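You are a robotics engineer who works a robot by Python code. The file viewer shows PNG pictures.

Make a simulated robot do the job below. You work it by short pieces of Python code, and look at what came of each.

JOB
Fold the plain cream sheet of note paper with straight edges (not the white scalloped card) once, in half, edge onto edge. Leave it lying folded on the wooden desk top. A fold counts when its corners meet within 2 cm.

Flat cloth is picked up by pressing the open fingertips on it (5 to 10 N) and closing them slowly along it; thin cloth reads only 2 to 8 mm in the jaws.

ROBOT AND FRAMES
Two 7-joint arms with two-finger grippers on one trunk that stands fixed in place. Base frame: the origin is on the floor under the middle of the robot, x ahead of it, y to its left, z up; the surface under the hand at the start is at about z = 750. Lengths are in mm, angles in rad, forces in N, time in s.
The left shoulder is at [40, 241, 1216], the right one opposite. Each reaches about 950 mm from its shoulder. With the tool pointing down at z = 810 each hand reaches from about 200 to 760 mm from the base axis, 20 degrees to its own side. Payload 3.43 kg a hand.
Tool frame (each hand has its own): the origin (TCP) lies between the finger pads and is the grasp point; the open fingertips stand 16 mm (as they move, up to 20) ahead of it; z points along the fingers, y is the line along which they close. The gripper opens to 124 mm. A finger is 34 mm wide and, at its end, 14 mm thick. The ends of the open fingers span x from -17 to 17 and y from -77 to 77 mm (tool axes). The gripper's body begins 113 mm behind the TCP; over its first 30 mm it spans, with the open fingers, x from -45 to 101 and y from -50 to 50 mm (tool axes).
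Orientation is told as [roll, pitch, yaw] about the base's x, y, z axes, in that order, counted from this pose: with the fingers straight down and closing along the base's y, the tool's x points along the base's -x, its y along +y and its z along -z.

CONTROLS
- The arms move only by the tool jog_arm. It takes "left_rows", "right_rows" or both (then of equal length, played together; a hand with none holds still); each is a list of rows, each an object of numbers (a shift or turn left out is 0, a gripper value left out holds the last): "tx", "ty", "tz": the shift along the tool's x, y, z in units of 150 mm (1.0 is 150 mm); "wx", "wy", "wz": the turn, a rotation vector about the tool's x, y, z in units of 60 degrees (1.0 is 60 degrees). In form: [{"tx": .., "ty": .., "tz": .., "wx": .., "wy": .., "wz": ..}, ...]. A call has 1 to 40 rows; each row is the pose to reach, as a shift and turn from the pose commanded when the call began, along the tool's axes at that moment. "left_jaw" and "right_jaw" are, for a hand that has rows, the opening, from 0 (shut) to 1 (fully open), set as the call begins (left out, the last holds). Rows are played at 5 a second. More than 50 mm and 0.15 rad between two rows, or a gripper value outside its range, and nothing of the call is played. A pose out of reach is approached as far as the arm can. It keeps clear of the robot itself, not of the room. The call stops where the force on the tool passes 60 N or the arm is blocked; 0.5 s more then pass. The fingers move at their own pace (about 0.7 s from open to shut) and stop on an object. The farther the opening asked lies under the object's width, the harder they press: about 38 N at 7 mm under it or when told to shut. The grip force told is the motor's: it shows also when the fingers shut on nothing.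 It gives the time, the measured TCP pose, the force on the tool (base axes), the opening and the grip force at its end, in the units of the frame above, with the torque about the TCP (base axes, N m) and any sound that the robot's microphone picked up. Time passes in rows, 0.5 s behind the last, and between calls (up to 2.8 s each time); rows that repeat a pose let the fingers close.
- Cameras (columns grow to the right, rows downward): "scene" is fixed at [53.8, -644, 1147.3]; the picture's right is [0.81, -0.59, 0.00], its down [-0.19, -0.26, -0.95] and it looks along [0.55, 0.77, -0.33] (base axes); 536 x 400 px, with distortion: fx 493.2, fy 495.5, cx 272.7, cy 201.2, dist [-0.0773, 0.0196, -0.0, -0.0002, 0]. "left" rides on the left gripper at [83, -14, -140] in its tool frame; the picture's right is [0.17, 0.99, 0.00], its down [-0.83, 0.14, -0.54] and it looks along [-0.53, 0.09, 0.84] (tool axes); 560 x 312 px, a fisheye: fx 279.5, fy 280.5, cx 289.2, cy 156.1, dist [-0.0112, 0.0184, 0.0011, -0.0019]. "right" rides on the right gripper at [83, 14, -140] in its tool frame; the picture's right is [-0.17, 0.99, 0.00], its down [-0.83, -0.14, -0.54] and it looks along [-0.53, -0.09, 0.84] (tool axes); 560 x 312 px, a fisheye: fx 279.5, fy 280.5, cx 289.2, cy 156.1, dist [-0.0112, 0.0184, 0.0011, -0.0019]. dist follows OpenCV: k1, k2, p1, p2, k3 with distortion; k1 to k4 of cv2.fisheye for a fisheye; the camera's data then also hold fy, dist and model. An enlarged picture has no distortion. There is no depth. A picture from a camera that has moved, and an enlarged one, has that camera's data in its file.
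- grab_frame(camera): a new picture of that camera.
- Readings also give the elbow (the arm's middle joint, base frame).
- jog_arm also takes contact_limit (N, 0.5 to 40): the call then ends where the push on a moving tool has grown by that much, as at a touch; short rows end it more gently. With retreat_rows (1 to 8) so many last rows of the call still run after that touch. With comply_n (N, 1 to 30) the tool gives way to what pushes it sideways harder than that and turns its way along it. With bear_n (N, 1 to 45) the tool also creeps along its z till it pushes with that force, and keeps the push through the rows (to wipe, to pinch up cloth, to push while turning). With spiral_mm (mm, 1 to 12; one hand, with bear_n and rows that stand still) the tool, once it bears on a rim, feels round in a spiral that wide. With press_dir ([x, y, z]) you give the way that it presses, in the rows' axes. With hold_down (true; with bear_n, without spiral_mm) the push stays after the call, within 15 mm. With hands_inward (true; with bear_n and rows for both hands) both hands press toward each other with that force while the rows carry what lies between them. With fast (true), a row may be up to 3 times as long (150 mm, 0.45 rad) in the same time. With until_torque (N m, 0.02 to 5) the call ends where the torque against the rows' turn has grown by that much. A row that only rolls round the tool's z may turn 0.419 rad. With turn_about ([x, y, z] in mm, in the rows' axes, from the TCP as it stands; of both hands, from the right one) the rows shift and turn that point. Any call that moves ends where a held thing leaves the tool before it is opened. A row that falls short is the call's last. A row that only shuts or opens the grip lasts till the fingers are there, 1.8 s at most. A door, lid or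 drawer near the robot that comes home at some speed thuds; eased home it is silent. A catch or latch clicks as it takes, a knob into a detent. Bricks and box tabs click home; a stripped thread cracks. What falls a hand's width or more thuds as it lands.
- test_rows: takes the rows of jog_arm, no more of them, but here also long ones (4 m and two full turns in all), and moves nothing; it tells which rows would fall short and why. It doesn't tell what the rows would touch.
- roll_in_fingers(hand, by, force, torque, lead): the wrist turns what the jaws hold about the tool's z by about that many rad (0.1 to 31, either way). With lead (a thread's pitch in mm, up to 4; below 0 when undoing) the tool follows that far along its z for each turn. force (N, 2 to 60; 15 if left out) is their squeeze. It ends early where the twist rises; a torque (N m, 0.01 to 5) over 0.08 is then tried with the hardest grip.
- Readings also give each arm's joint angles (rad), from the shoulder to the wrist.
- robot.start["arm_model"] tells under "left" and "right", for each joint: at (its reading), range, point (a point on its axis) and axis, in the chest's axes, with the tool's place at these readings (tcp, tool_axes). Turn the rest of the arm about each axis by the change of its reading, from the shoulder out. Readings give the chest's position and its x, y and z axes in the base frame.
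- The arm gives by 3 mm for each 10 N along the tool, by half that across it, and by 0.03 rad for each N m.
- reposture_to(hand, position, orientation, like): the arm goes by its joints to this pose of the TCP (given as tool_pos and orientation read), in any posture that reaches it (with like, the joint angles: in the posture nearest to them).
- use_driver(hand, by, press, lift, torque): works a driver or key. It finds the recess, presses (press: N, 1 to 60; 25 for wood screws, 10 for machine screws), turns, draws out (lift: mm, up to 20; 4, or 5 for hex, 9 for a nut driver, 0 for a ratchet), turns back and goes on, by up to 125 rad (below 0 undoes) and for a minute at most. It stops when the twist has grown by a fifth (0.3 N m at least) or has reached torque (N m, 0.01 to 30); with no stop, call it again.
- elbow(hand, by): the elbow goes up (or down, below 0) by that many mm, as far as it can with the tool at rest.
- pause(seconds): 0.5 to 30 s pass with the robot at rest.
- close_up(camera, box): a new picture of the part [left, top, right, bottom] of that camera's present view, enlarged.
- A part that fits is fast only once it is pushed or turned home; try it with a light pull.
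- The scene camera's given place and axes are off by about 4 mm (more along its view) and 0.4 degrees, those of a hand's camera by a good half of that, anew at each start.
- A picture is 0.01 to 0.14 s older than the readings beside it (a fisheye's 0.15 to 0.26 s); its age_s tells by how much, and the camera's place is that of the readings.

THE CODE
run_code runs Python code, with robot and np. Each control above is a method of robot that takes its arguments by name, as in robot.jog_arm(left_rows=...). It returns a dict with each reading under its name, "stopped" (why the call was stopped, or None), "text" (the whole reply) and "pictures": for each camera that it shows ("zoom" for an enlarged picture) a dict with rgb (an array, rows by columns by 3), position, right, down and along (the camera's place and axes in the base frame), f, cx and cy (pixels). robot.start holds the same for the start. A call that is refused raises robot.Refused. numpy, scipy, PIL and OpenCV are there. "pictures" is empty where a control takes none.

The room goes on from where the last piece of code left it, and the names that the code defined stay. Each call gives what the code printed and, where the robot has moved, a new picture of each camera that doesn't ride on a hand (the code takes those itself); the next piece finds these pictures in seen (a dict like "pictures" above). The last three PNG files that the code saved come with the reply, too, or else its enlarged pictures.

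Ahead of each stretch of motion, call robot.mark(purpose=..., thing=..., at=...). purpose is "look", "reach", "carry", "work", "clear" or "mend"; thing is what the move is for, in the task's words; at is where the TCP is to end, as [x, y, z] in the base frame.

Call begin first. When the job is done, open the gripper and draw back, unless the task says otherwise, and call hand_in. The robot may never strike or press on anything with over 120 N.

Request:
begin()

```text
The code runs in /workdir/runs/start0.
time_s: 0.0
left_tool_pos: [454.8, 187.6, 969.8]
left_orientation: [0.001, -0.001, 0.0]
left_force: [-0.6, 0.8, -0.5]
left_ft_torque: [-0.01, -0.04, 0.03]
left_finger_gap: 124.1
left_gripper_force: 0.1
left_joint angles: [1.33, 0.799, -1.278, 2.047, 2.238, -2.18, 1.977]
left_elbow: [308.9, 485.1, 1159.5]
right_tool_pos: [576.2, -266.2, 970.5]
right_orientation: [0.002, 0.001, 0.001]
right_force: [-0.4, -0.8, 0.6]
right_ft_torque: [-0.01, 0.01, -0.02]
right_finger_gap: 124.1
right_gripper_force: 0.0
right_joint angles: [1.398, 0.773, -1.316, 1.576, 2.168, -2.107, 1.499]
right_elbow: [319.3, -476.2, 1177.1]
chest position: [0.1, 0.4, 1216.1]
chest axes: [[1.0, 0.0, 0.0], [0.0, 1.0, 0.0], [0.0, 0.0, 1.0]]
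at 0 s; pictures: scene
```

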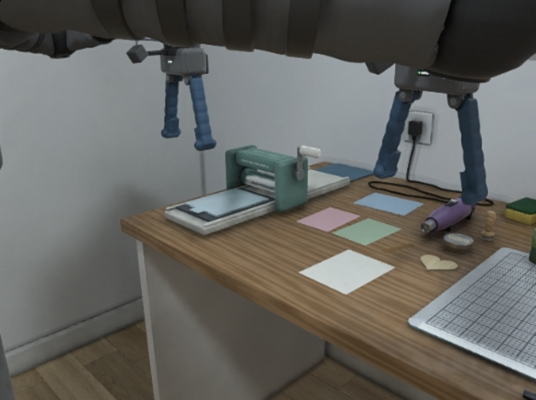

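```python
from PIL import Image
import cv2, json
print(robot.start.keys())
for k,v in robot.start.items():
    if k not in ('pictures','text'): print(k, v)
def save(p,name,scale=1):
    im=Image.fromarray(np.asarray(p['rgb']).astype(np.uint8))
    if scale!=1: im=im.resize((im.width*scale,im.height*scale),Image.LANCZOS)
    im.save(name)
L0=robot.grab_frame(camera='left')['pictures']['left']
R0=robot.grab_frame(camera='right')['pictures']['right']
save(L0,'l0.png',2);save(R0,'r0.png',2)
Z0=robot.close_up(camera='scene',box=[270,170,536,370])['pictures']['zoom']
save(Z0,'z0.png',1)
for p in (L0,R0,Z0): print({k:v for k,v in p.items() if k!='rgb'}, p['rgb'].shape)
```

```text
dict_keys(['stopped', 'text', 'time_s', 'left_tool_pos', 'left_orientation', 'left_force', 'left_ft_torque', 'left_finger_gap', 'left_gripper_force', 'left_joint angles', 'left_elbow', 'right_tool_pos', 'right_orientation', 'right_force', 'right_ft_torque', 'right_finger_gap', 'right_gripper_force', 'right_joint angles', 'right_elbow', 'chest position', 'chest axes', 'pictures', 'arm_model'])
stopped None
time_s 0.0
left_tool_pos [454.8, 187.6, 969.8]
left_orientation [0.001, -0.001, 0.0]
left_force [-0.6, 0.8, -0.5]
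left_ft_torque [-0.01, -0.04, 0.03]
left_finger_gap 124.1
left_gripper_force 0.1
left_joint angles [1.33, 0.799, -1.278, 2.047, 2.238, -2.18, 1.977]
left_elbow [308.9, 485.1, 1159.5]
right_tool_pos [576.2, -266.2, 970.5]
right_orientation [0.002, 0.001, 0.001]
right_force [-0.4, -0.8, 0.6]
right_ft_torque [-0.01, 0.01, -0.02]
right_finger_gap 124.1
right_gripper_force 0.0
right_joint angles [1.398, 0.773, -1.316, 1.576, 2.168, -2.107, 1.499]
right_elbow [319.3, -476.2, 1177.1]
chest position [0.1, 0.4, 1216.1]
chest axes [[1.0, 0.0, 0.0], [0.0, 1.0, 0.0], [0.0, 0.0, 1.0]]
arm_model {'left': {'at': [1.32924, 0.80006, -1.27758, 2.04657, 2.23838, -2.18009, 1.97816], 'range': [[-1.15192, 2.96706], [-0.40143, 2.56563], [-2.56563, 2.56563], [0.03491, 2.51327], [-2.86234, 2.86234], [-2.86234, 2.86234], [-3.00197, 3.00197]], 'point': [[40.0, 168.3, 0.0], [40.0, 241.2, 0.0], [114.3, 320.1, -18.3], [310.7, 483.2, -57.4], [376.7, 395.5, -41.2], [454.6, 187.0, -0.5], [454.7, 187.0, -55.5]], 'axis': [[0.0, -1.0, 0.0], [0.2392, 0.0, 0.971], [-0.6764, -0.7175, 0.1666], [-0.0276, -0.2013, -0.9791], [-0.3444, 0.9215, -0.1797], [-0.7956, 0.3428, 0.4994], [-0.0007, 0.0006, 1.0]], 'slides': [False, False, False, False, False, False, False], 'tcp': [454.8, 186.8, -245.5], 'tool_axes': [[-1.0, -0.0007, -0.0007], [-0.0007, 1.0, -0.0006], [0.0007, -0.0006, -1.0]]}, 'right': {'at': [1.39853, 0.77405, -1.3165, 1.57656, 2.16805, -2.10609, 1.49994], 'range': [[-1.15192, 2.96706], [-0.40143, 2.56563], [-2.56563, 2.56563], [0.03491, 2.51327], [-2.86234, 2.86234], [-2.86234, 2.86234], [-3.00197, 3.00197]], 'point': [[40.0, -168.4, 0.0], [40.0, -241.3, 0.0], [117.4, -318.1, -13.5], [320.2, -475.6, -40.8], [417.5, -423.2, -30.5], [577.1, -265.7, -0.5], [577.1, -265.7, -55.5]], 'axis': [[0.0, -1.0, 0.0],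 [-0.1714, 0.0, -0.9852], [0.7046, -0.699, -0.1226], [-0.0073, -0.1798, 0.9837], [0.7055, 0.6962, 0.1325], [0.8639, -0.0618, -0.4999], [0.0003, 0.0, -1.0]], 'slides': [False, False, False, False, False, False, False], 'tcp': [577.2, -265.7, -245.5], 'tool_axes': [[-1.0, 0.0006, -0.0003], [0.0006, 1.0, 0.0], [0.0003, 0.0, -1.0]]}}
{'position': array([ 371.6,  173.4, 1108.6]), 'right': array([-0.1659,  0.9862, -0.0012]), 'down': array([0.8304, 0.1404, 0.5392]), 'along': array([ 0.5319,  0.0885, -0.8422]), 'f': 279.5, 'cx': 289.2, 'cy': 156.1, 'fy': 280.5, 'dist': array([-0.0112,  0.0184,  0.0011, -0.0019]), 'model': 'fisheye', 'age_s': 0.181} (312, 560, 3)
{'position': array([ 495.2, -250.6, 1110.1]), 'right': array([0.1674, 0.9859, 0.    ]), 'down': array([ 0.8304, -0.141 ,  0.5391]), 'along': array([ 0.5315, -0.0903, -0.8422]), 'f': 279.5, 'cx': 289.2, 'cy': 156.1, 'fy': 280.5, 'dist': array([-0.0112,  0.0184,  0.0011, -0.0019]), 'model': 'fisheye', 'age_s': 0.225} (312, 560, 3)
{'position': array([  53.8, -644. , 1147.3]), 'right': array([ 0.8099, -0.5865,  0.    ]), 'down': array([-0.1915, -0.2644, -0.9452]), 'along': array([ 0.5544,  0.7656, -0.3265]), 'f': 952.4, 'cx': 8.5, 'cy': 61.2, 'age_s': 0.073} (396, 536, 3)
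at 0 s; pictures: l0.png, r0.png, z0.png
```

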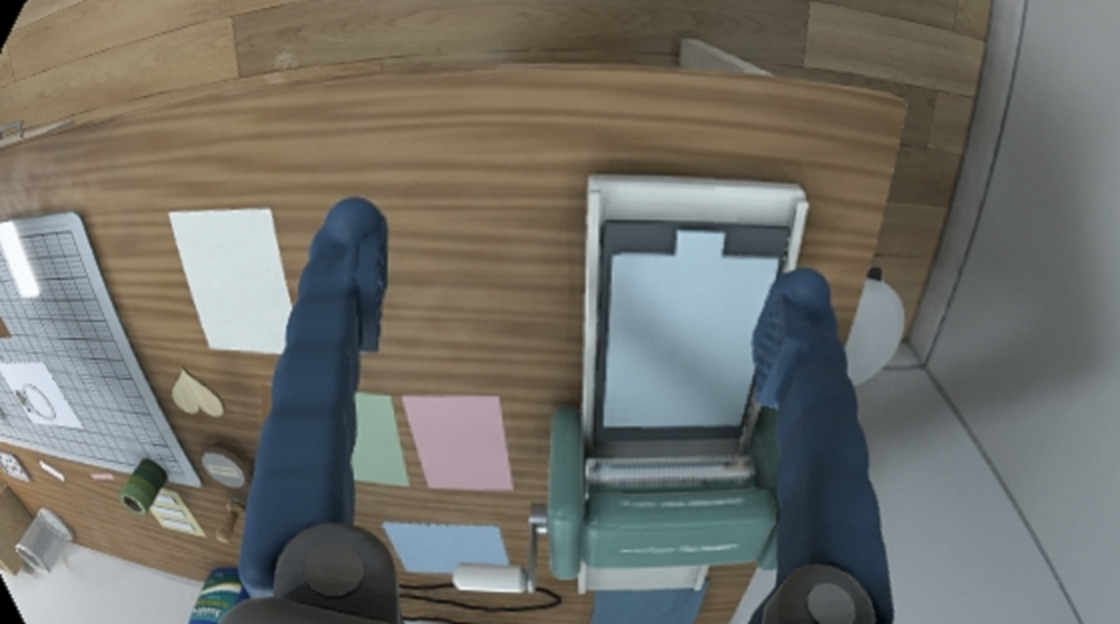

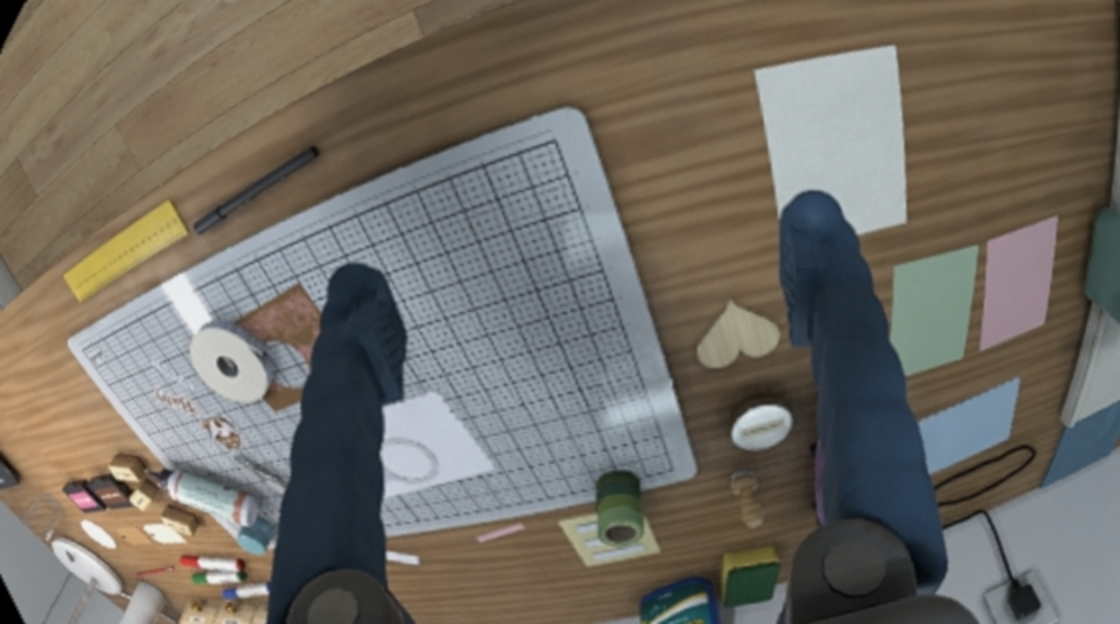

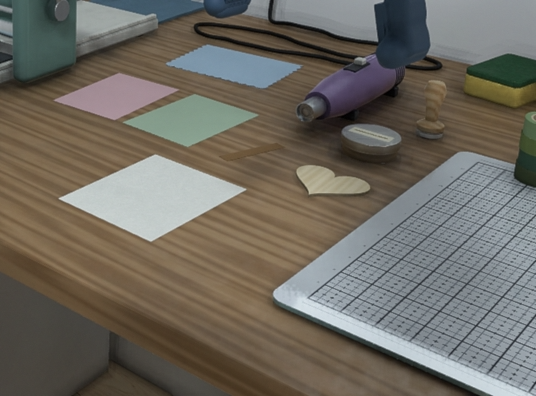

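```python
def ray(p,u,v):
    f=p['f']; fy=p.get('fy',f)
    if 'dist' in p and p.get('model')=='fisheye':
        K=np.array([[f,0,p['cx']],[0,fy,p['cy']],[0,0,1.]])
        xy=cv2.fisheye.undistortPoints(np.array([[[u,v]]],float),K,np.array(p['dist'],float)).ravel()
    elif 'dist' in p:
        K=np.array([[f,0,p['cx']],[0,fy,p['cy']],[0,0,1.]])
        xy=cv2.undistortPoints(np.array([[[u,v]]],float),K,np.array(p['dist'],float)).ravel()
    else:
        xy=[(u-p['cx'])/f,(v-p['cy'])/fy]
    d=np.array(p['right'])*xy[0]+np.array(p['down'])*xy[1]+np.array(p['along'])
    return np.array(p['position'],float), d/np.linalg.norm(d)
def onz(p,u,v,z=750):
    o,d=ray(p,u,v); return o+d*(z-o[2])/d[2]
def tri(rs):
    A=np.zeros((3,3));b=np.zeros(3)
    for o,d in rs:
        M=np.eye(3)-np.outer(d,d);A+=M;b+=M@o
    x=np.linalg.solve(A,b)
    return x,[float(np.linalg.norm(np.cross(x-o,d))) for o,d in rs]
def proj(p,X):
    X=np.array(X,float)-np.array(p['position'])
    c=np.array([X@p['right'],X@p['down'],X@p['along']])
    f=p['f']; fy=p.get('fy',f)
    K=np.array([[f,0,p['cx']],[0,fy,p['cy']],[0,0,1.]])
    if p.get('model')=='fisheye':
        return cv2.fisheye.projectPoints(c.reshape(1,1,3),np.zeros(3),np.zeros(3),K,np.array(p['dist'],float))[0].ravel()
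    return cv2.projectPoints(c.reshape(1,1,3),np.zeros(3),np.zeros(3),K,np.array(p.get('dist',[0,0,0,0,0]),float))[0].ravel()
ZS=robot.close_up(camera='scene',box=[290,228,404,313])['pictures']['zoom']
ZL=robot.close_up(camera='left',box=[60,90,200,190])['pictures']['zoom']
ZR=robot.close_up(camera='right',box=[340,10,490,130])['pictures']['zoom']
save(ZS,'zs.png',2);save(ZL,'zl.png',2);save(ZR,'zr.png',2)
for p in (ZS,ZL,ZR): print({k:v for k,v in p.items() if k!='rgb'}, p['rgb'].shape)
```

```text
{'position': array([  53.8, -644. , 1147.3]), 'right': array([ 0.8099, -0.5865,  0.    ]), 'down': array([-0.1915, -0.2644, -0.9452]), 'along': array([ 0.5544,  0.7656, -0.3265]), 'f': 2278.2, 'cx': -78.3, 'cy': -123.4, 'age_s': 0.073} (396, 536, 3)
{'position': array([ 371.6,  173.4, 1108.6]), 'right': array([-0.1659,  0.9862, -0.0012]), 'down': array([0.8304, 0.1404, 0.5392]), 'along': array([ 0.5319,  0.0885, -0.8422]), 'f': 729.9, 'cx': 801.7, 'cy': 337.0, 'age_s': 0.181} (560, 560, 3)
{'position': array([ 495.2, -250.6, 1110.1]), 'right': array([0.1674, 0.9859, 0.    ]), 'down': array([ 0.8304, -0.141 ,  0.5391]), 'along': array([ 0.5315, -0.0903, -0.8422]), 'f': 695.2, 'cx': -128.4, 'cy': 562.0, 'age_s': 0.225} (560, 560, 3)
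at 0 s; pictures: zs.png, zl.png, zr.png
```

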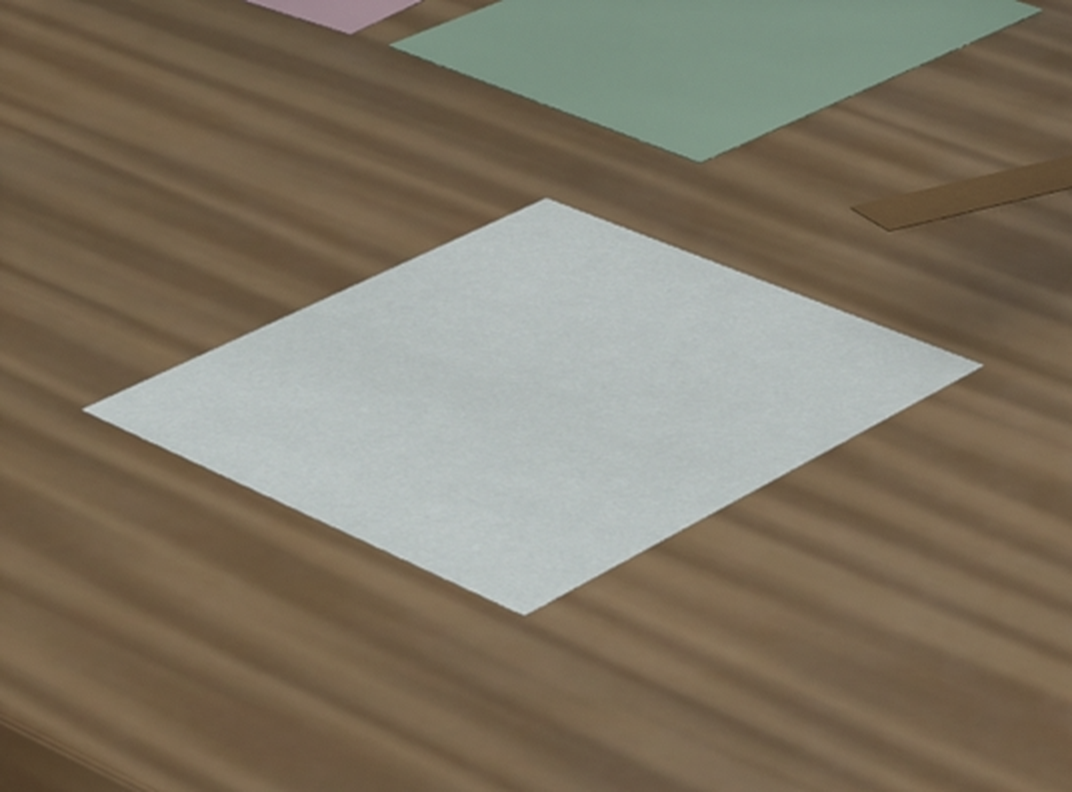

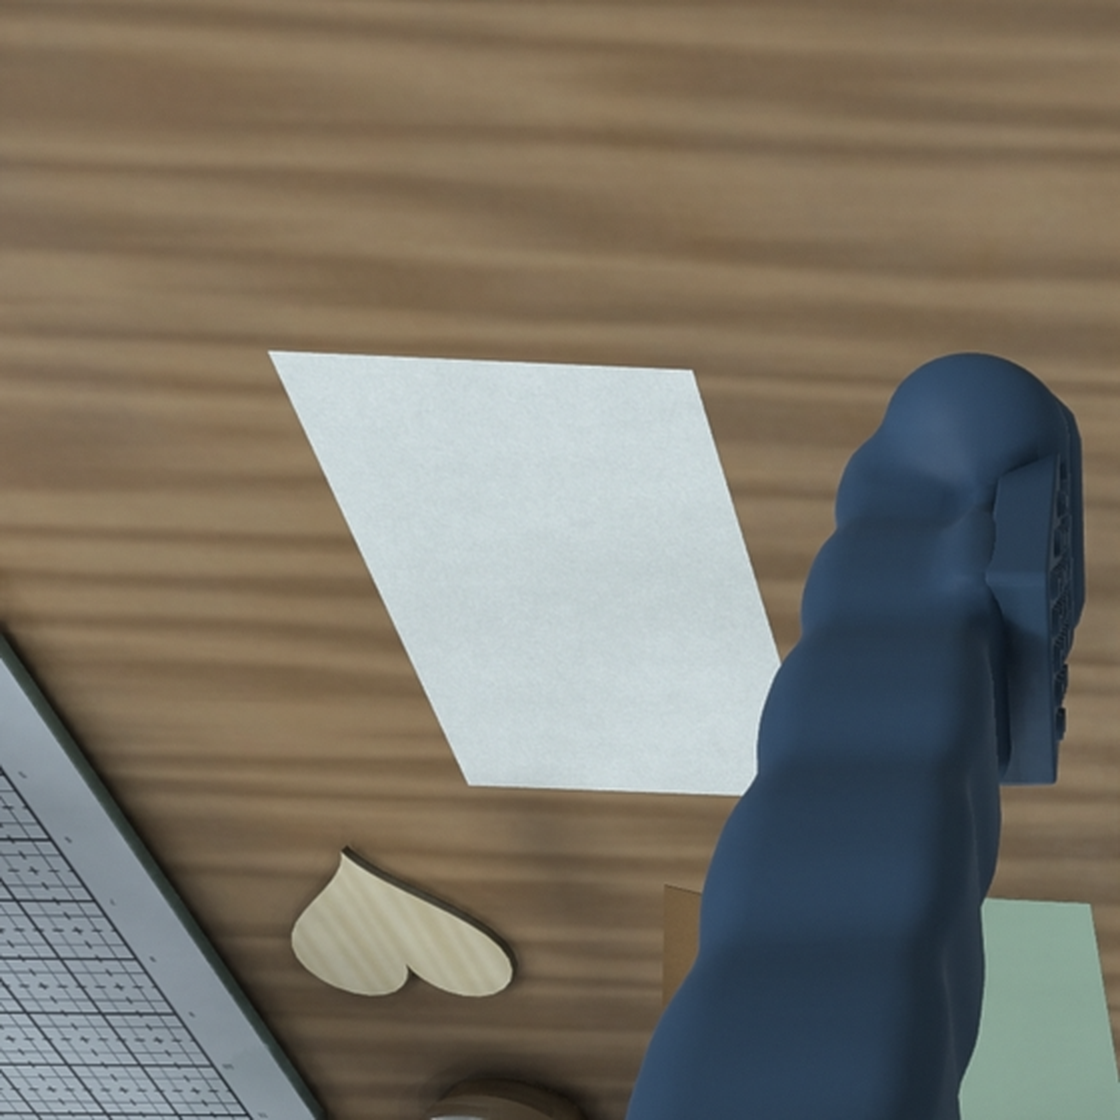

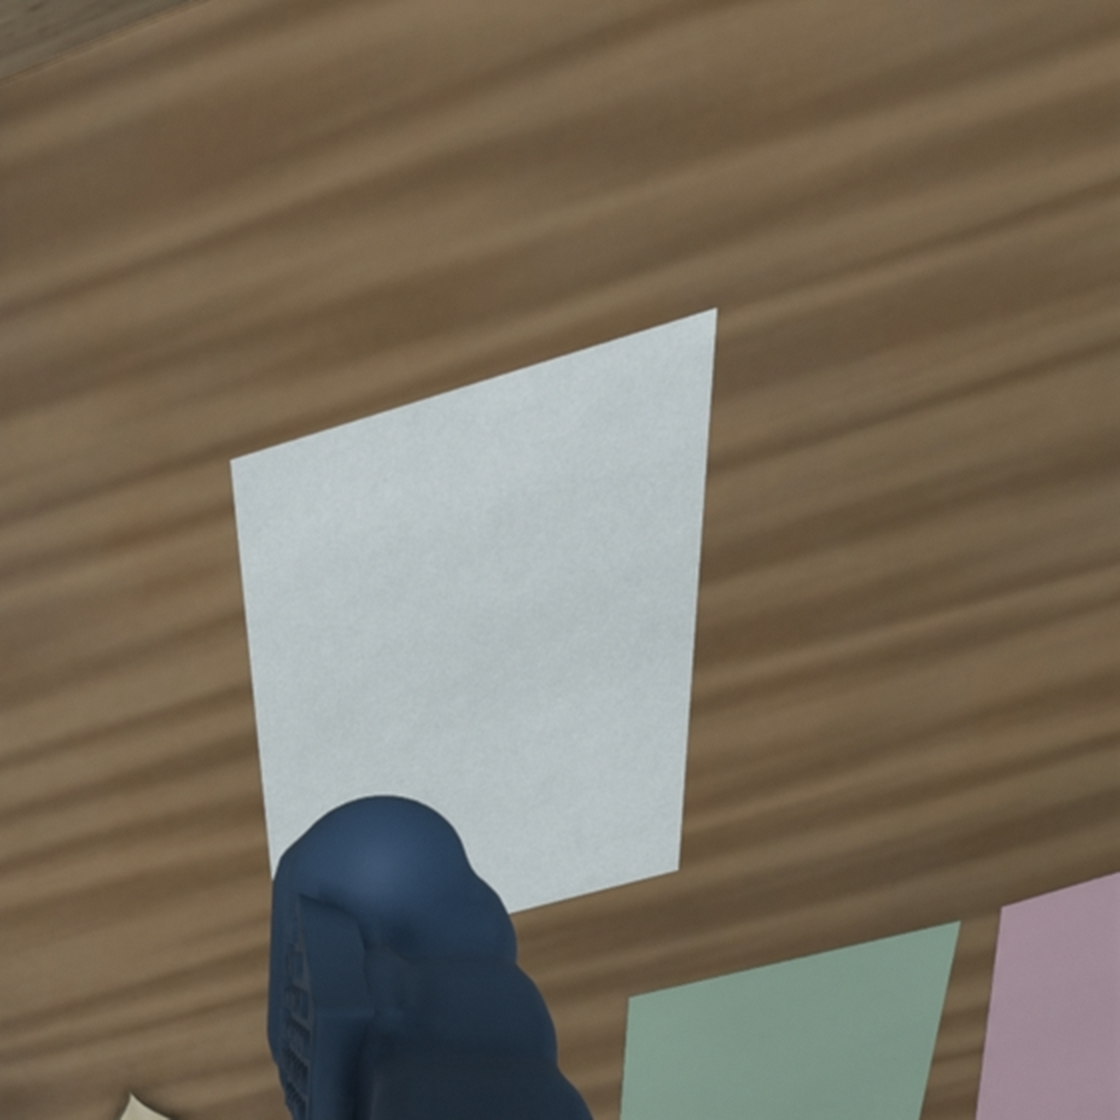

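```python
h=lambda u,v:((u+.5)/2-.5,(v+.5)/2-.5)
obs={'nearL':[(ZS,82,409),(ZL,693,370),(ZR,717,308)],
'nearR':[(ZS,525,615),(ZL,268,351),(ZR,230,460)],
'farR':[(ZS,984,366),(ZL,469,785)],
'farL':[(ZS,547,197),(ZR,679,870)]}
C={}
for k,o in obs.items():
    x,e=tri([ray(p,*h(u,v)) for p,u,v in o]); C[k]=x
    print(k,x.round(1),np.round(e,1),[onz(p,*h(u,v)).round(1)[:2] for p,u,v in o])
for a,b in (('nearL','nearR'),('nearR','farR'),('farR','farL'),('farL','nearL')):
    d=C[b]-C[a];print(a,b,np.linalg.norm(d).round(1),np.degrees(np.arctan2(d[1],d[0])).round(1))
print('edge',[onz(L0,*h(u,v)).round(0) for u,v in [(100,120),(300,80),(500,68),(700,72),(905,98)]])
print('mat',[onz(R0,*h(u,v)).round(0) for u,v in [(580,108),(695,475),(70,342)]])
print('heart',[onz(R0,*h(u,v)).round(0) for u,v in [(731,300),(778,338),(700,360)]])
print('green',[onz(R0,*h(u,v)).round(0) for u,v in [(893,267),(978,246),(963,357)]])
print('pink',[onz(R0,*h(u,v)).round(0) for u,v in [(988,240),(1057,217),(1045,323)]])
print('strip',[onz(ZS,*h(u,v)).round(0) for u,v in [(851,209),(889,231)]])
print('machine',[onz(L0,*h(u,v),760).round(0) for u,v in [(590,177),(805,187),(552,415)]])
```

```text
nearL [546.9 -37.8 746.4] [1.7 0.2 1.7] [array([542.8, -45.2]), array([545.4, -35.7]), array([545.2, -38.5])]
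nearR [ 559.9 -145.1  746.7] [1.3 0.1 1.2] [array([ 556.6, -150.1]), array([ 558.1, -142.1]), array([ 558.5, -145.2])]
farR [ 699.4 -128.8  746.6] [0.3 0.3] [array([ 694.5, -133. ]), array([ 695.8, -125.7])]
farL [686.3 -20.3 746.3] [1.5 1.5] [array([681.1, -27.5]), array([683.5, -21.5])]
nearL nearR 108.1 -83.1
nearR farR 140.4 6.7
farR farL 109.3 96.9
farL nearL 140.5 -172.9
edge [array([ 478., -210.,  750.]), array([445.,  -7., 750.]), array([426., 132., 750.]), array([406., 257., 750.]), array([382., 409., 750.])]
mat [array([ 569., -262.,  750.]), array([ 930., -208.,  750.]), array([ 665., -863.,  750.])]
heart [array([ 731., -171.,  750.]), array([ 774., -131.,  750.]), array([ 785., -198.,  750.])]
green [array([722., -30., 750.]), array([713.,  59., 750.]), array([836.,  72., 750.])]
pink [array([708.,  69., 750.]), array([694., 155., 750.]), array([815., 180., 750.])]
strip [array([728., -69., 750.]), array([726., -81., 750.])]
machine [array([487., 200., 760.]), array([464., 347., 760.]), array([697., 205., 760.])]
at 0 s; pictures: none, as the robot has not moved
```

```python
F1=robot.close_up(camera='scene',box=[340,60,530,215])['pictures']['zoom']
F2=robot.close_up(camera='scene',box=[110,35,270,160])['pictures']['zoom']
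F3=robot.close_up(camera='right',box=[130,110,260,240])['pictures']['zoom']
save(F1,'f1.png',2);save(F2,'f2.png',2);save(F3,'f3.png',2)
import inspect
print([m for m in dir(robot) if not m.startswith('_')])
```

```text
['Refused', 'start']
at 0 s; pictures: f1.png, f2.png, f3.png
```

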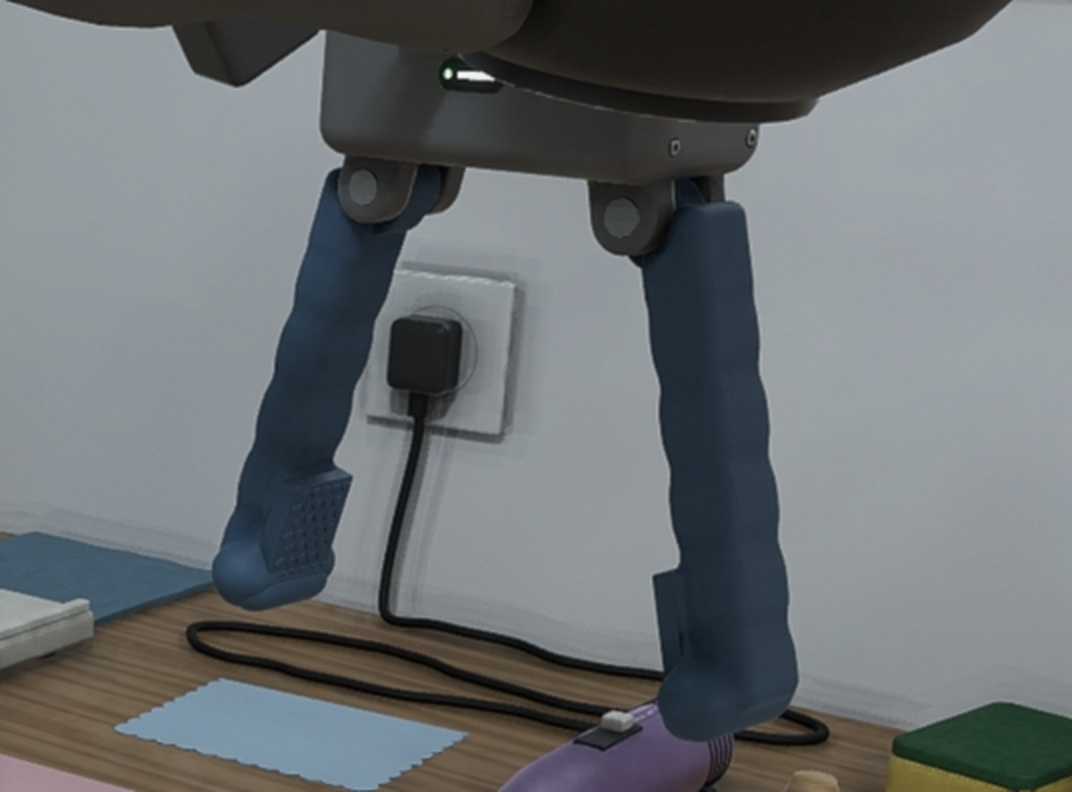

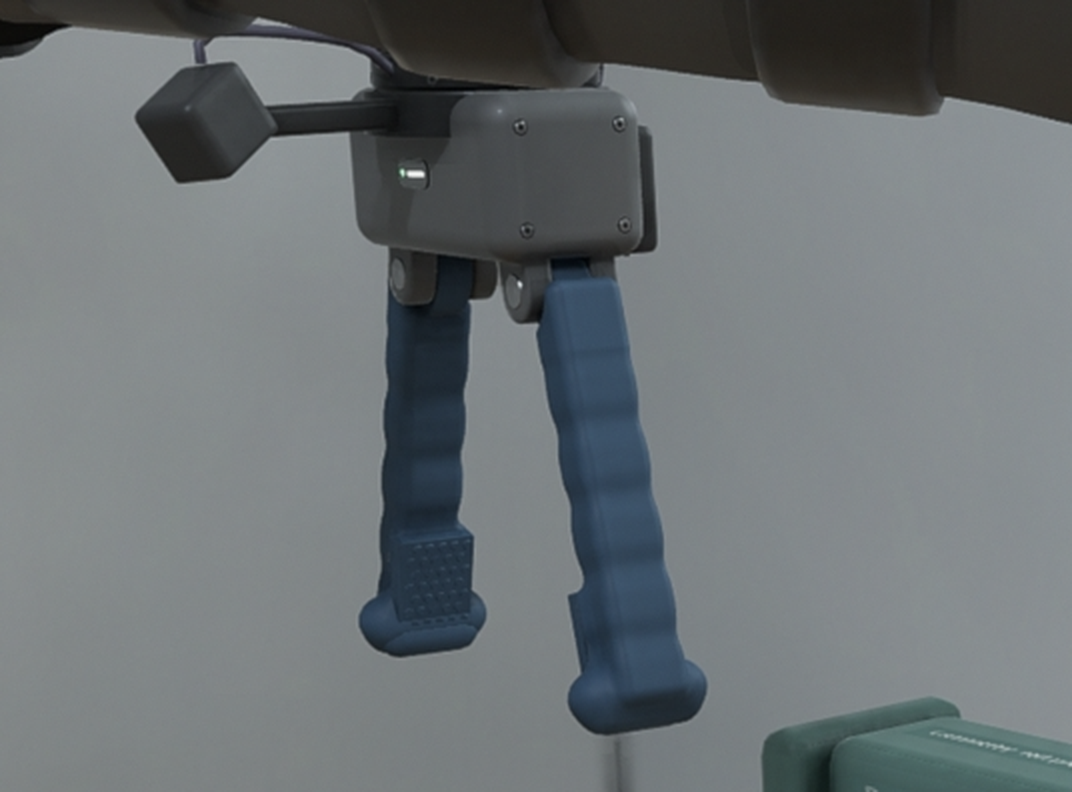

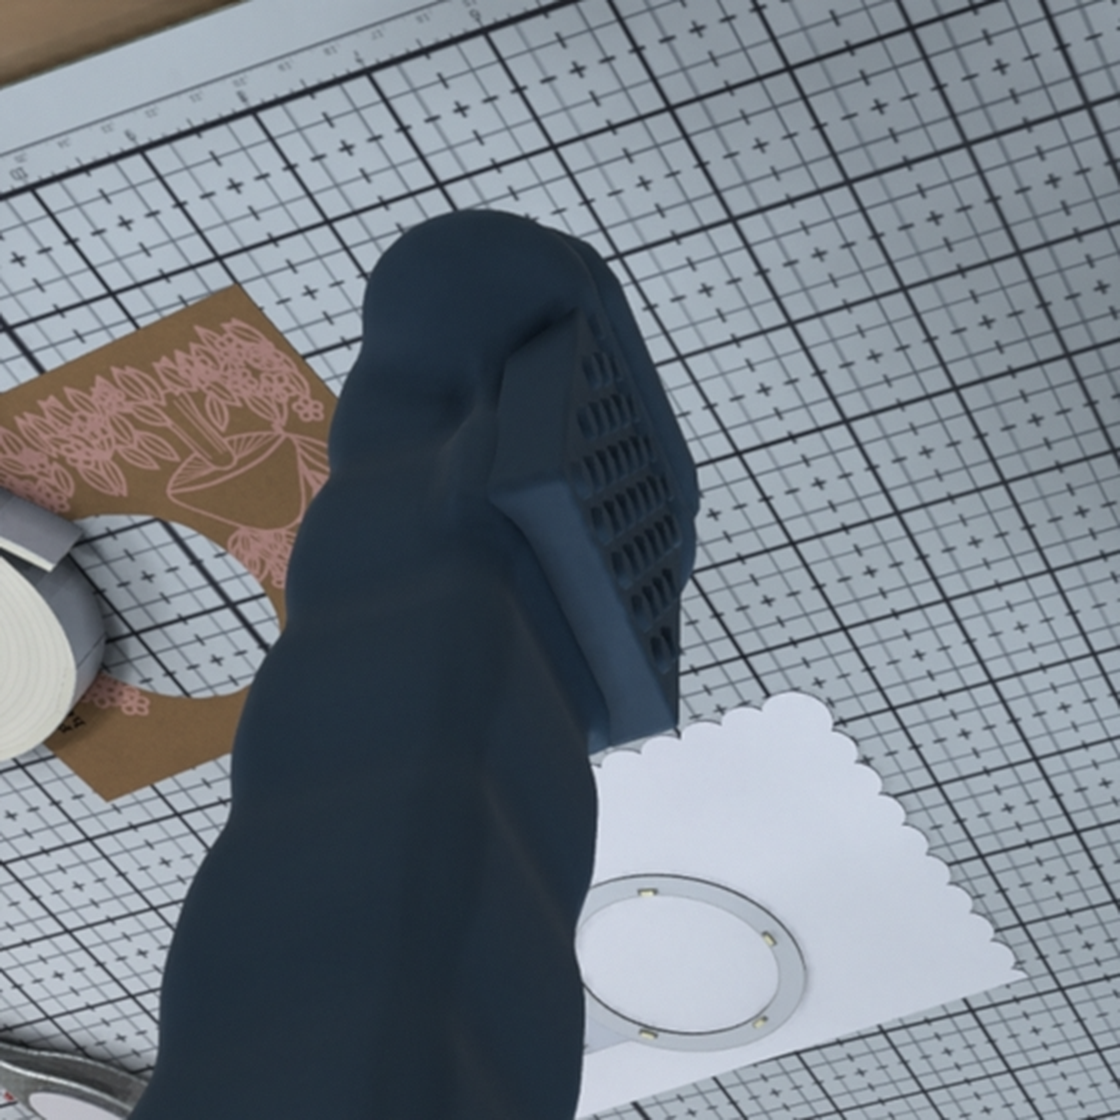

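```python
from scipy.spatial.transform import Rotation as Ro, Slerp
R00=np.diag([-1.,1,-1])
def Rrpy(o): return Ro.from_euler('xyz',o).as_matrix()@R00
def rpy(R): return Ro.from_matrix(R@R00).as_euler('xyz')
last=dict(robot.start)
def pose(hand,r=None):
    r=r or last
    return np.array(r[hand+'_tool_pos'],float),Rrpy(r[hand+'_orientation'])
def row(p0,R0_,p,R):
    t=R0_.T@(np.array(p)-p0)/150; w=Ro.from_matrix(R0_.T@R).as_rotvec()/np.radians(60)
    return dict(tx=float(t[0]),ty=float(t[1]),tz=float(t[2]),wx=float(w[0]),wy=float(w[1]),wz=float(w[2]))
def ease(s): return 0.5*s+0.5*(3*s*s-2*s**3)
def line(p0,Ra,p1,Rb,n,via=None):
    sl=Slerp([0,1],Ro.from_matrix([Ra,Rb])); out=[]
    for i in range(1,n+1):
        s=min(1,ease(i/n))
        p=p0+(np.array(p1)-p0)*s if via is None else (1-s)**2*p0+2*s*(1-s)*np.array(via)+s*s*np.array(p1)
        out.append((p,sl(s).as_matrix()))
    return out
def rows_of(p0,Ra,path): return [row(p0,Ra,p,R) for p,R in path]
def show(r,hands=('left','right')):
    global last
    last=r
    print('t',r['time_s'],'stopped',r['stopped'])
    for hd in hands:
        print(hd,r[hd+'_tool_pos'],r[hd+'_orientation'],'F',r[hd+'_force'],'T',r[hd+'_ft_torque'],'gap',r[hd+'_finger_gap'],'gf',r[hd+'_gripper_force'])
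ang=np.radians(6.9)
U=np.array([np.cos(ang),np.sin(ang),0]);V=np.array([-np.sin(ang),np.cos(ang),0]);Z=np.array([0,0,1.])
cen=np.mean(list(C.values()),axis=0);print(cen)
def rot(axis,deg): return Ro.from_rotvec(np.array(axis)*np.radians(deg)).as_matrix()
Rp=Rrpy([0,0,ang+np.pi/2])
pR,RR=pose('right');pL,RL=pose('left')
P1=cen-15*V;P1[2]=815
path=line(pR,RR,P1,Rp,16)
Pd=P1.copy();Pd[2]=764
path+= [(Pd,Rp)]
for t in (20,40,55,65):
    path.append((Pd+[0,0,12],rot(V,-t)@Rp))
print((rot(V,-60)@Rp)[:,2])
print(robot.test_rows(right_rows=rows_of(pR,RR,path))['text'])
# tip geometry from the two views of the right hand
def tool(X,p,R): return R.T@(X-p)
for nm,a,b in (('+y tip',(F1,245,572),(R0,815,222)),('-y tip',(F1,697,700),(R0,354,291))):
    x,e=tri([ray(a[0],*h(*a[1:])),ray(b[0],*h(*b[1:]))]);print(nm,tool(x,pR,RR).round(1),np.round(e,1))
```

```text
[623.11628937 -83.01613431 746.50205502]
[ 0.85975308  0.10404155 -0.5       ]
every row is in reach
+y tip [ 6.6 76.5 10.4] [0.3 0.3]
-y tip [  9.7 -69.1   7.3] [1.2 1.2]
at 0 s; pictures: scene
```

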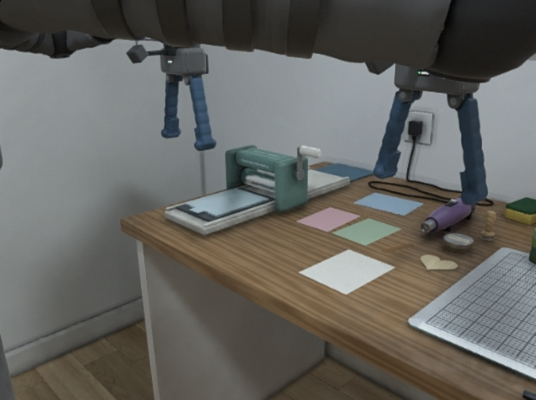

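```python
P1=cen-15*V;P1[2]=795
robot.mark(purpose='reach',thing='cream sheet of note paper',at=P1.round(0).tolist())
path=line(pR,RR,P1,Rp,15,via=[P1[0]-5,P1[1]-20,920])
r=robot.jog_arm(right_rows=rows_of(pR,RR,path),right_jaw=0.885);show(r)
cmdR=(P1.copy(),Rp.copy())
A=robot.grab_frame(camera='right')['pictures']['right'];save(A,'a.png',2)
B=robot.close_up(camera='scene',box=[280,190,420,300])['pictures']['zoom'];save(B,'b.png',2)
print({k:proj(A,v).round(1)*2 for k,v in C.items()})
```

```text
t 3.6 stopped None
left [454.8, 187.6, 969.9] [0.001, -0.001, 0.0] F [-0.3, 0.4, 0.3] T [0.03, 0.02, -0.01] gap 124.1 gf 0.1
right [626.4, -97.5, 795.0] [-0.002, 0.005, 1.689] F [0.5, 1.1, -0.8] T [0.02, 0.0, -0.02] gap 110.1 gf 0.1
{'nearL': array([769.6, 348.8]), 'nearR': array([767. ,  97.4]), 'farR': array([376.6, 159.8]), 'farL': array([456., 392.])}
at 4 s; pictures: scene, a.png, b.png
```

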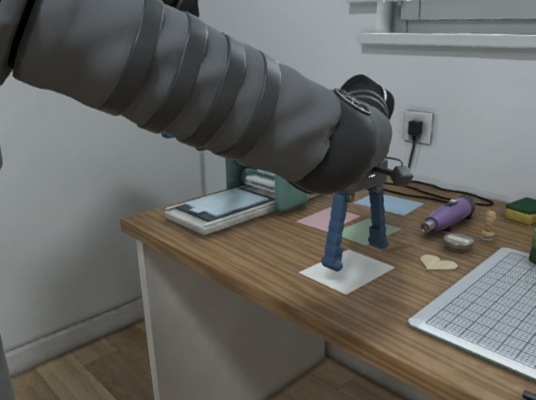

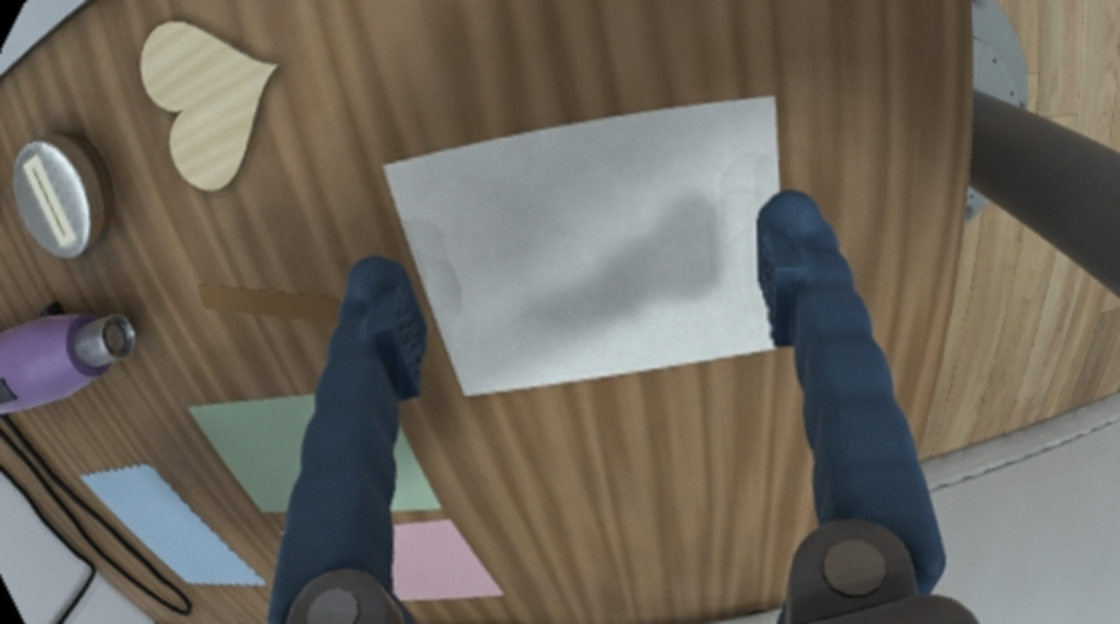

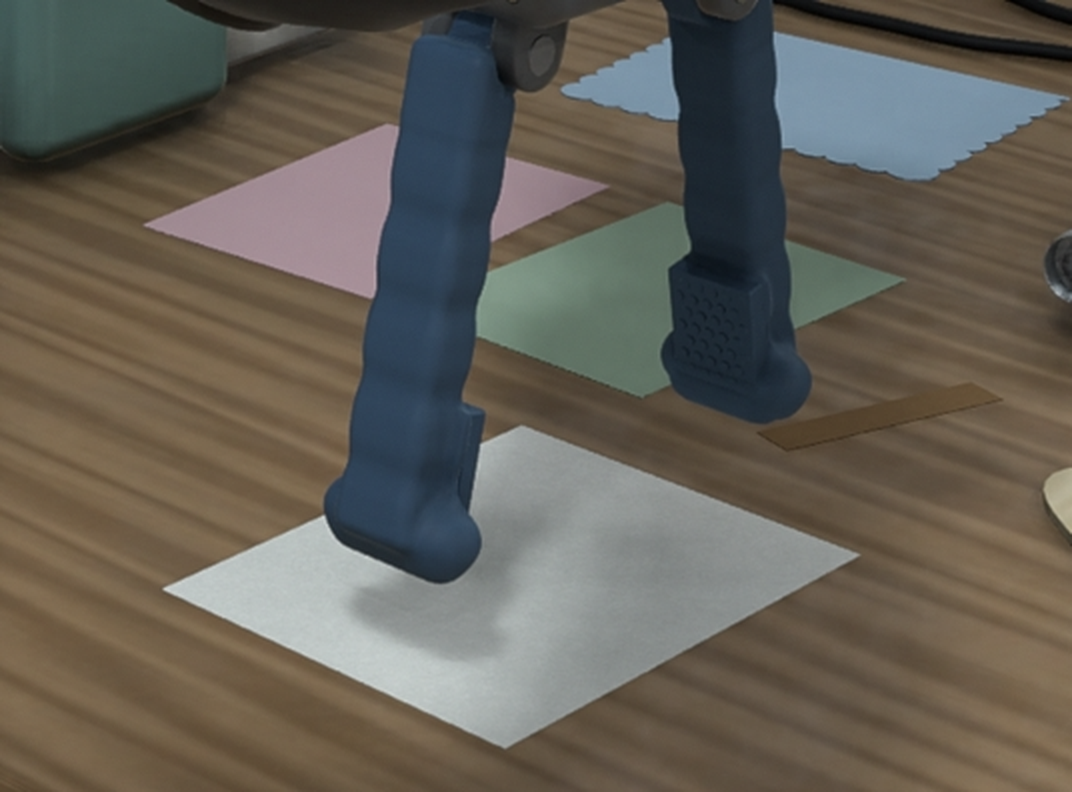

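```python
T1=robot.close_up(camera='right',box=[150,60,270,210])['pictures']['zoom']
T2=robot.close_up(camera='right',box=[330,35,440,185])['pictures']['zoom']
save(T1,'t1.png',2);save(T2,'t2.png',2)
for p in (T1,T2): print({k:v for k,v in p.items() if k!='rgb'}, p['rgb'].shape)
```

```text
{'position': array([ 623.4, -179.5,  935.3]), 'right': array([-0.9989,  0.0461, -0.0016]), 'down': array([0.0381, 0.8446, 0.5341]), 'along': array([ 0.026 ,  0.5334, -0.8455]), 'f': 924.9, 'cx': 575.4, 'cy': 362.7, 'age_s': 0.218} (560, 560, 3)
{'position': array([ 623.4, -179.5,  935.3]), 'right': array([-0.9989,  0.0461, -0.0016]), 'down': array([0.0381, 0.8446, 0.5341]), 'along': array([ 0.026 ,  0.5334, -0.8455]), 'f': 885.1, 'cx': -71.8, 'cy': 457.9, 'age_s': 0.218} (560, 560, 3)
at 4 s; pictures: t1.png, t2.png
```

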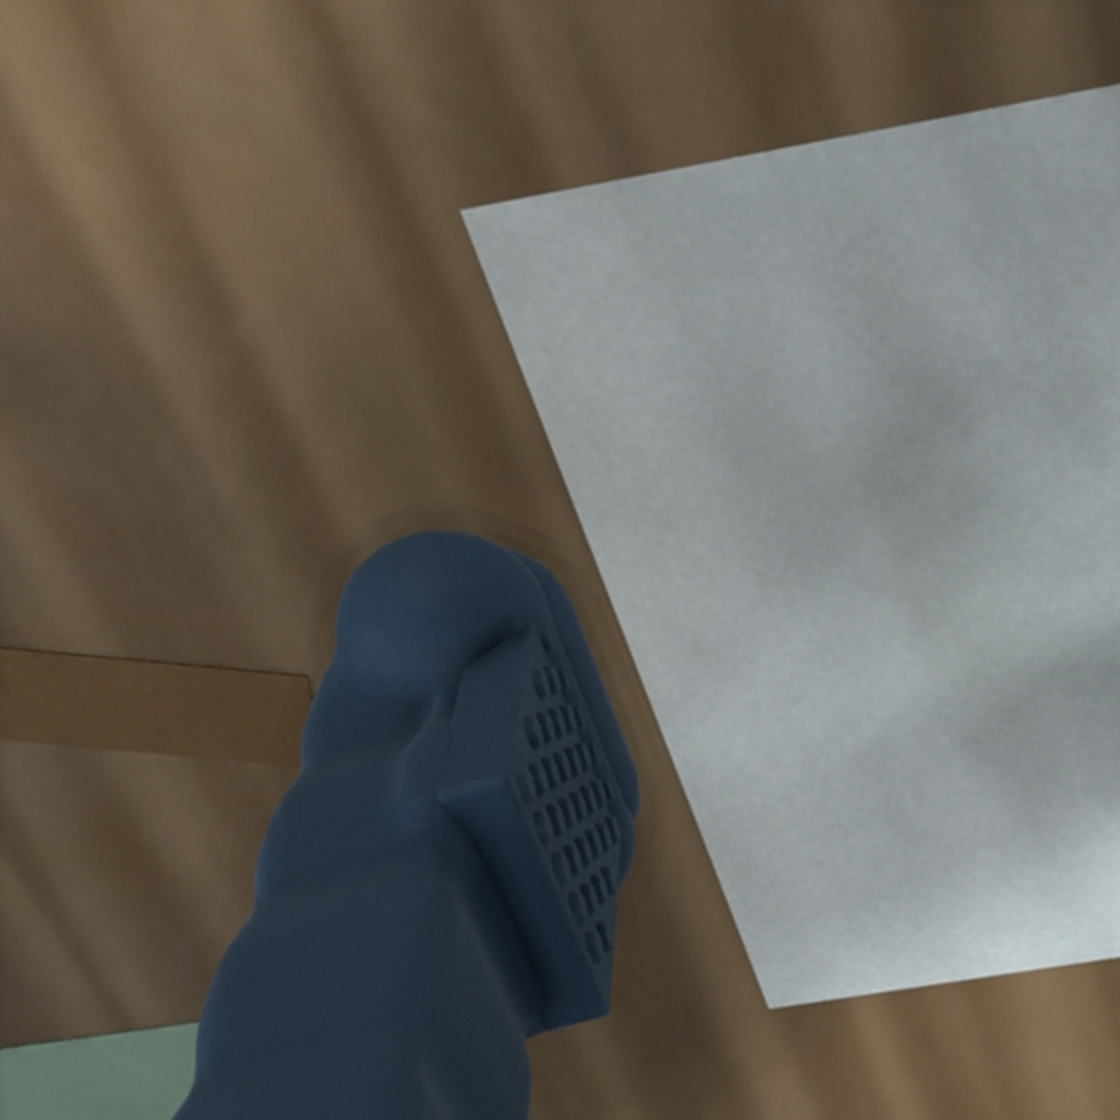

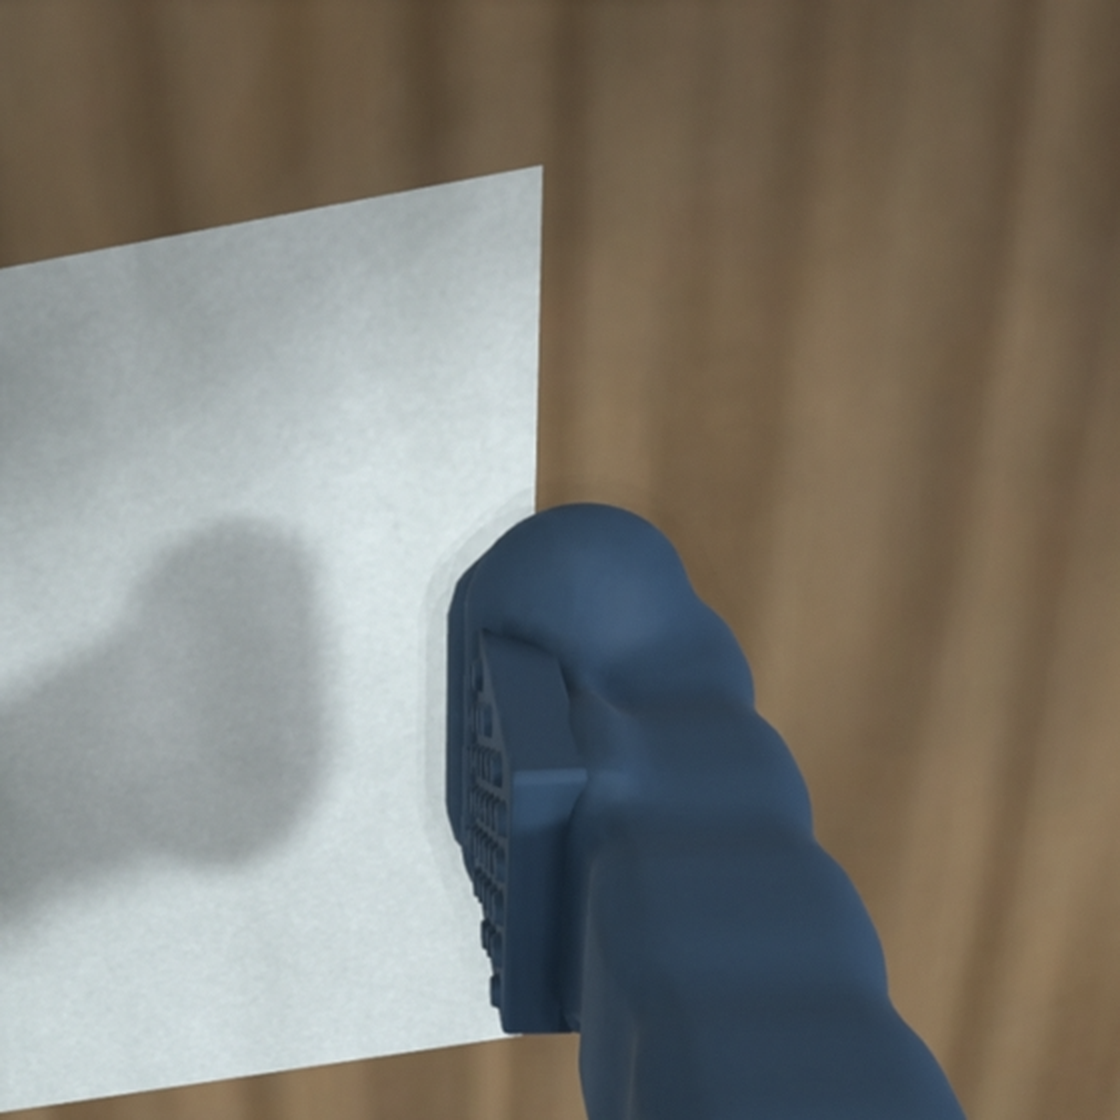

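```python
pR,RR=pose('right')
def atz_tool(p,u,v,zt):
    o,d=ray(p,*h(u,v));o=RR.T@(o-pR);d=RR.T@d
    return o+d*(zt-o[2])/d[2]
for zt in (8,10):
    print('tips',atz_tool(T1,440,625,zt).round(1),atz_tool(T2,582,600,zt).round(1))
def atx_tool(p,u,v,xt):
    o,d=ray(p,*h(u,v));o=RR.T@(o-pR);d=RR.T@d
    return o+d*(xt-o[0])/d[0]
print('pad back corners x=+10',atx_tool(T1,508,775,10).round(1),atx_tool(T2,513,770,10).round(1))
print('pad back corners x=-10',atx_tool(T1,608,1012,-10).round(1),atx_tool(T2,505,1032,-10).round(1))
for z in (746.5,748,750):
    cs=[onz(T1,*h(460,210),z),onz(T1,*h(769,1008),z),onz(T2,*h(543,165),z)]
    print(z,[c.round(1) for c in cs],'len',np.linalg.norm(cs[0]-cs[2]).round(1),np.linalg.norm(cs[0]-cs[1]).round(1))
    print('  tool',[tool(c,pR,RR).round(1) for c in cs])
```

```text
tips [ 10.2 -65.4   8. ] [11.  66.2  8. ]
tips [  9.2 -66.4  10. ] [10. 67. 10.]
pad back corners x=+10 [ 10.  -50.4 -19.9] [ 10.   52.2 -18.1]
pad back corners x=-10 [-10.  -47.4 -25.8] [-10.   50.1 -25. ]
746.5 [array([ 697.2, -126.2,  746.5]), array([682.3, -18.2, 746.5]), array([ 557. , -145.6,  746.5])] len 141.6 109.1
  tool [array([ 36.6, -66.9,  48.8]), array([-72.4, -64.8,  48.3]), array([39.3, 74.7, 48.5])]
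748 [array([ 696.6, -126.6,  748. ]), array([681.8, -19.4, 748. ]), array([ 557.5, -145.8,  748. ])] len 140.4 108.2
  tool [array([ 37. , -66.2,  47.3]), array([-71.2, -64.2,  46.8]), array([39.6, 74.2, 47.1])]
750 [array([ 695.9, -127.2,  750. ]), array([681.2, -21.1, 750. ]), array([ 558.2, -146.2,  750. ])] len 138.9 107.0
  tool [array([ 37.4, -65.4,  45.3]), array([-69.6, -63.3,  44.8]), array([40.1, 73.5, 45.1])]
at 4 s; pictures: none, as the robot has not moved
```

```python
pc,Rc=cmdR
P2=pc+4.3*Rc[:,1];P2[2]=769.5
R2=Rrpy([0.002,-0.004,np.radians(97.4)])
robot.mark(purpose='reach',thing='cream sheet of note paper',at=[round(P2[0]),round(P2[1]),766])
r=robot.jog_arm(right_rows=rows_of(pc,Rc,line(pc,Rc,P2,R2,4)),right_jaw=0.84);show(r,['right'])
r=robot.jog_arm(right_rows=[{'tz':0}]*6,bear_n=7);show(r,['right']);print(r['text'])
A=robot.grab_frame(camera='right')['pictures']['right'];save(A,'a.png',2)
B=robot.close_up(camera='scene',box=[280,200,420,305])['pictures']['zoom'];save(B,'b.png',2)
```

```text
t 4.9 stopped None
right [622.7, -99.3, 769.4] [0.003, 0.0, 1.699] F [0.9, 0.1, 1.7] T [0.0, -0.13, -0.03] gap 103.8 gf 0.1
t 6.3 stopped None
right [622.8, -99.3, 769.2] [0.001, 0.0, 1.698] F [-1.8, -0.5, 6.9] T [-0.01, -0.05, 0.01] gap 103.8 gf 0.0
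time_s: 6.3
left_tool_pos: [454.6, 187.6, 970.0]
left_orientation: [0.001, -0.002, 0.0]
left_force: [0.0, 0.7, 0.6]
left_mean force: [0.05, 0.15, 0.05]
left_ft_torque: [0.02, 0.0, 0.01]
left_finger_gap: 124.1
left_gripper_force: 0.0
left_joint angles: [1.33, 0.799, -1.278, 2.047, 2.238, -2.18, 1.977]
left_elbow: [308.9, 485.1, 1159.5]
right_tool_pos: [622.8, -99.3, 769.2]
right_orientation: [0.001, 0.0, 1.698]
right_force: [-1.8, -0.5, 6.9]
right_mean force: [-0.77, -0.5, 6.16]
right_ft_torque: [-0.01, -0.05, 0.01]
right_finger_gap: 103.8
right_gripper_force: 0.0
right_joint angles: [1.03, 0.237, -1.145, 1.072, 1.58, -1.876, -0.374]
right_elbow: [359.3, -302.0, 1040.3]
right joints allow a turn about the tool's z of: [3.316, -2.618]
chest position: [-0.2, 0.4, 1216.1]
chest axes: [[1.0, 0.0, 0.0003], [0.0, 1.0, 0.0], [-0.0003, 0.0, 1.0]]
at 6 s; pictures: scene, a.png, b.png
```

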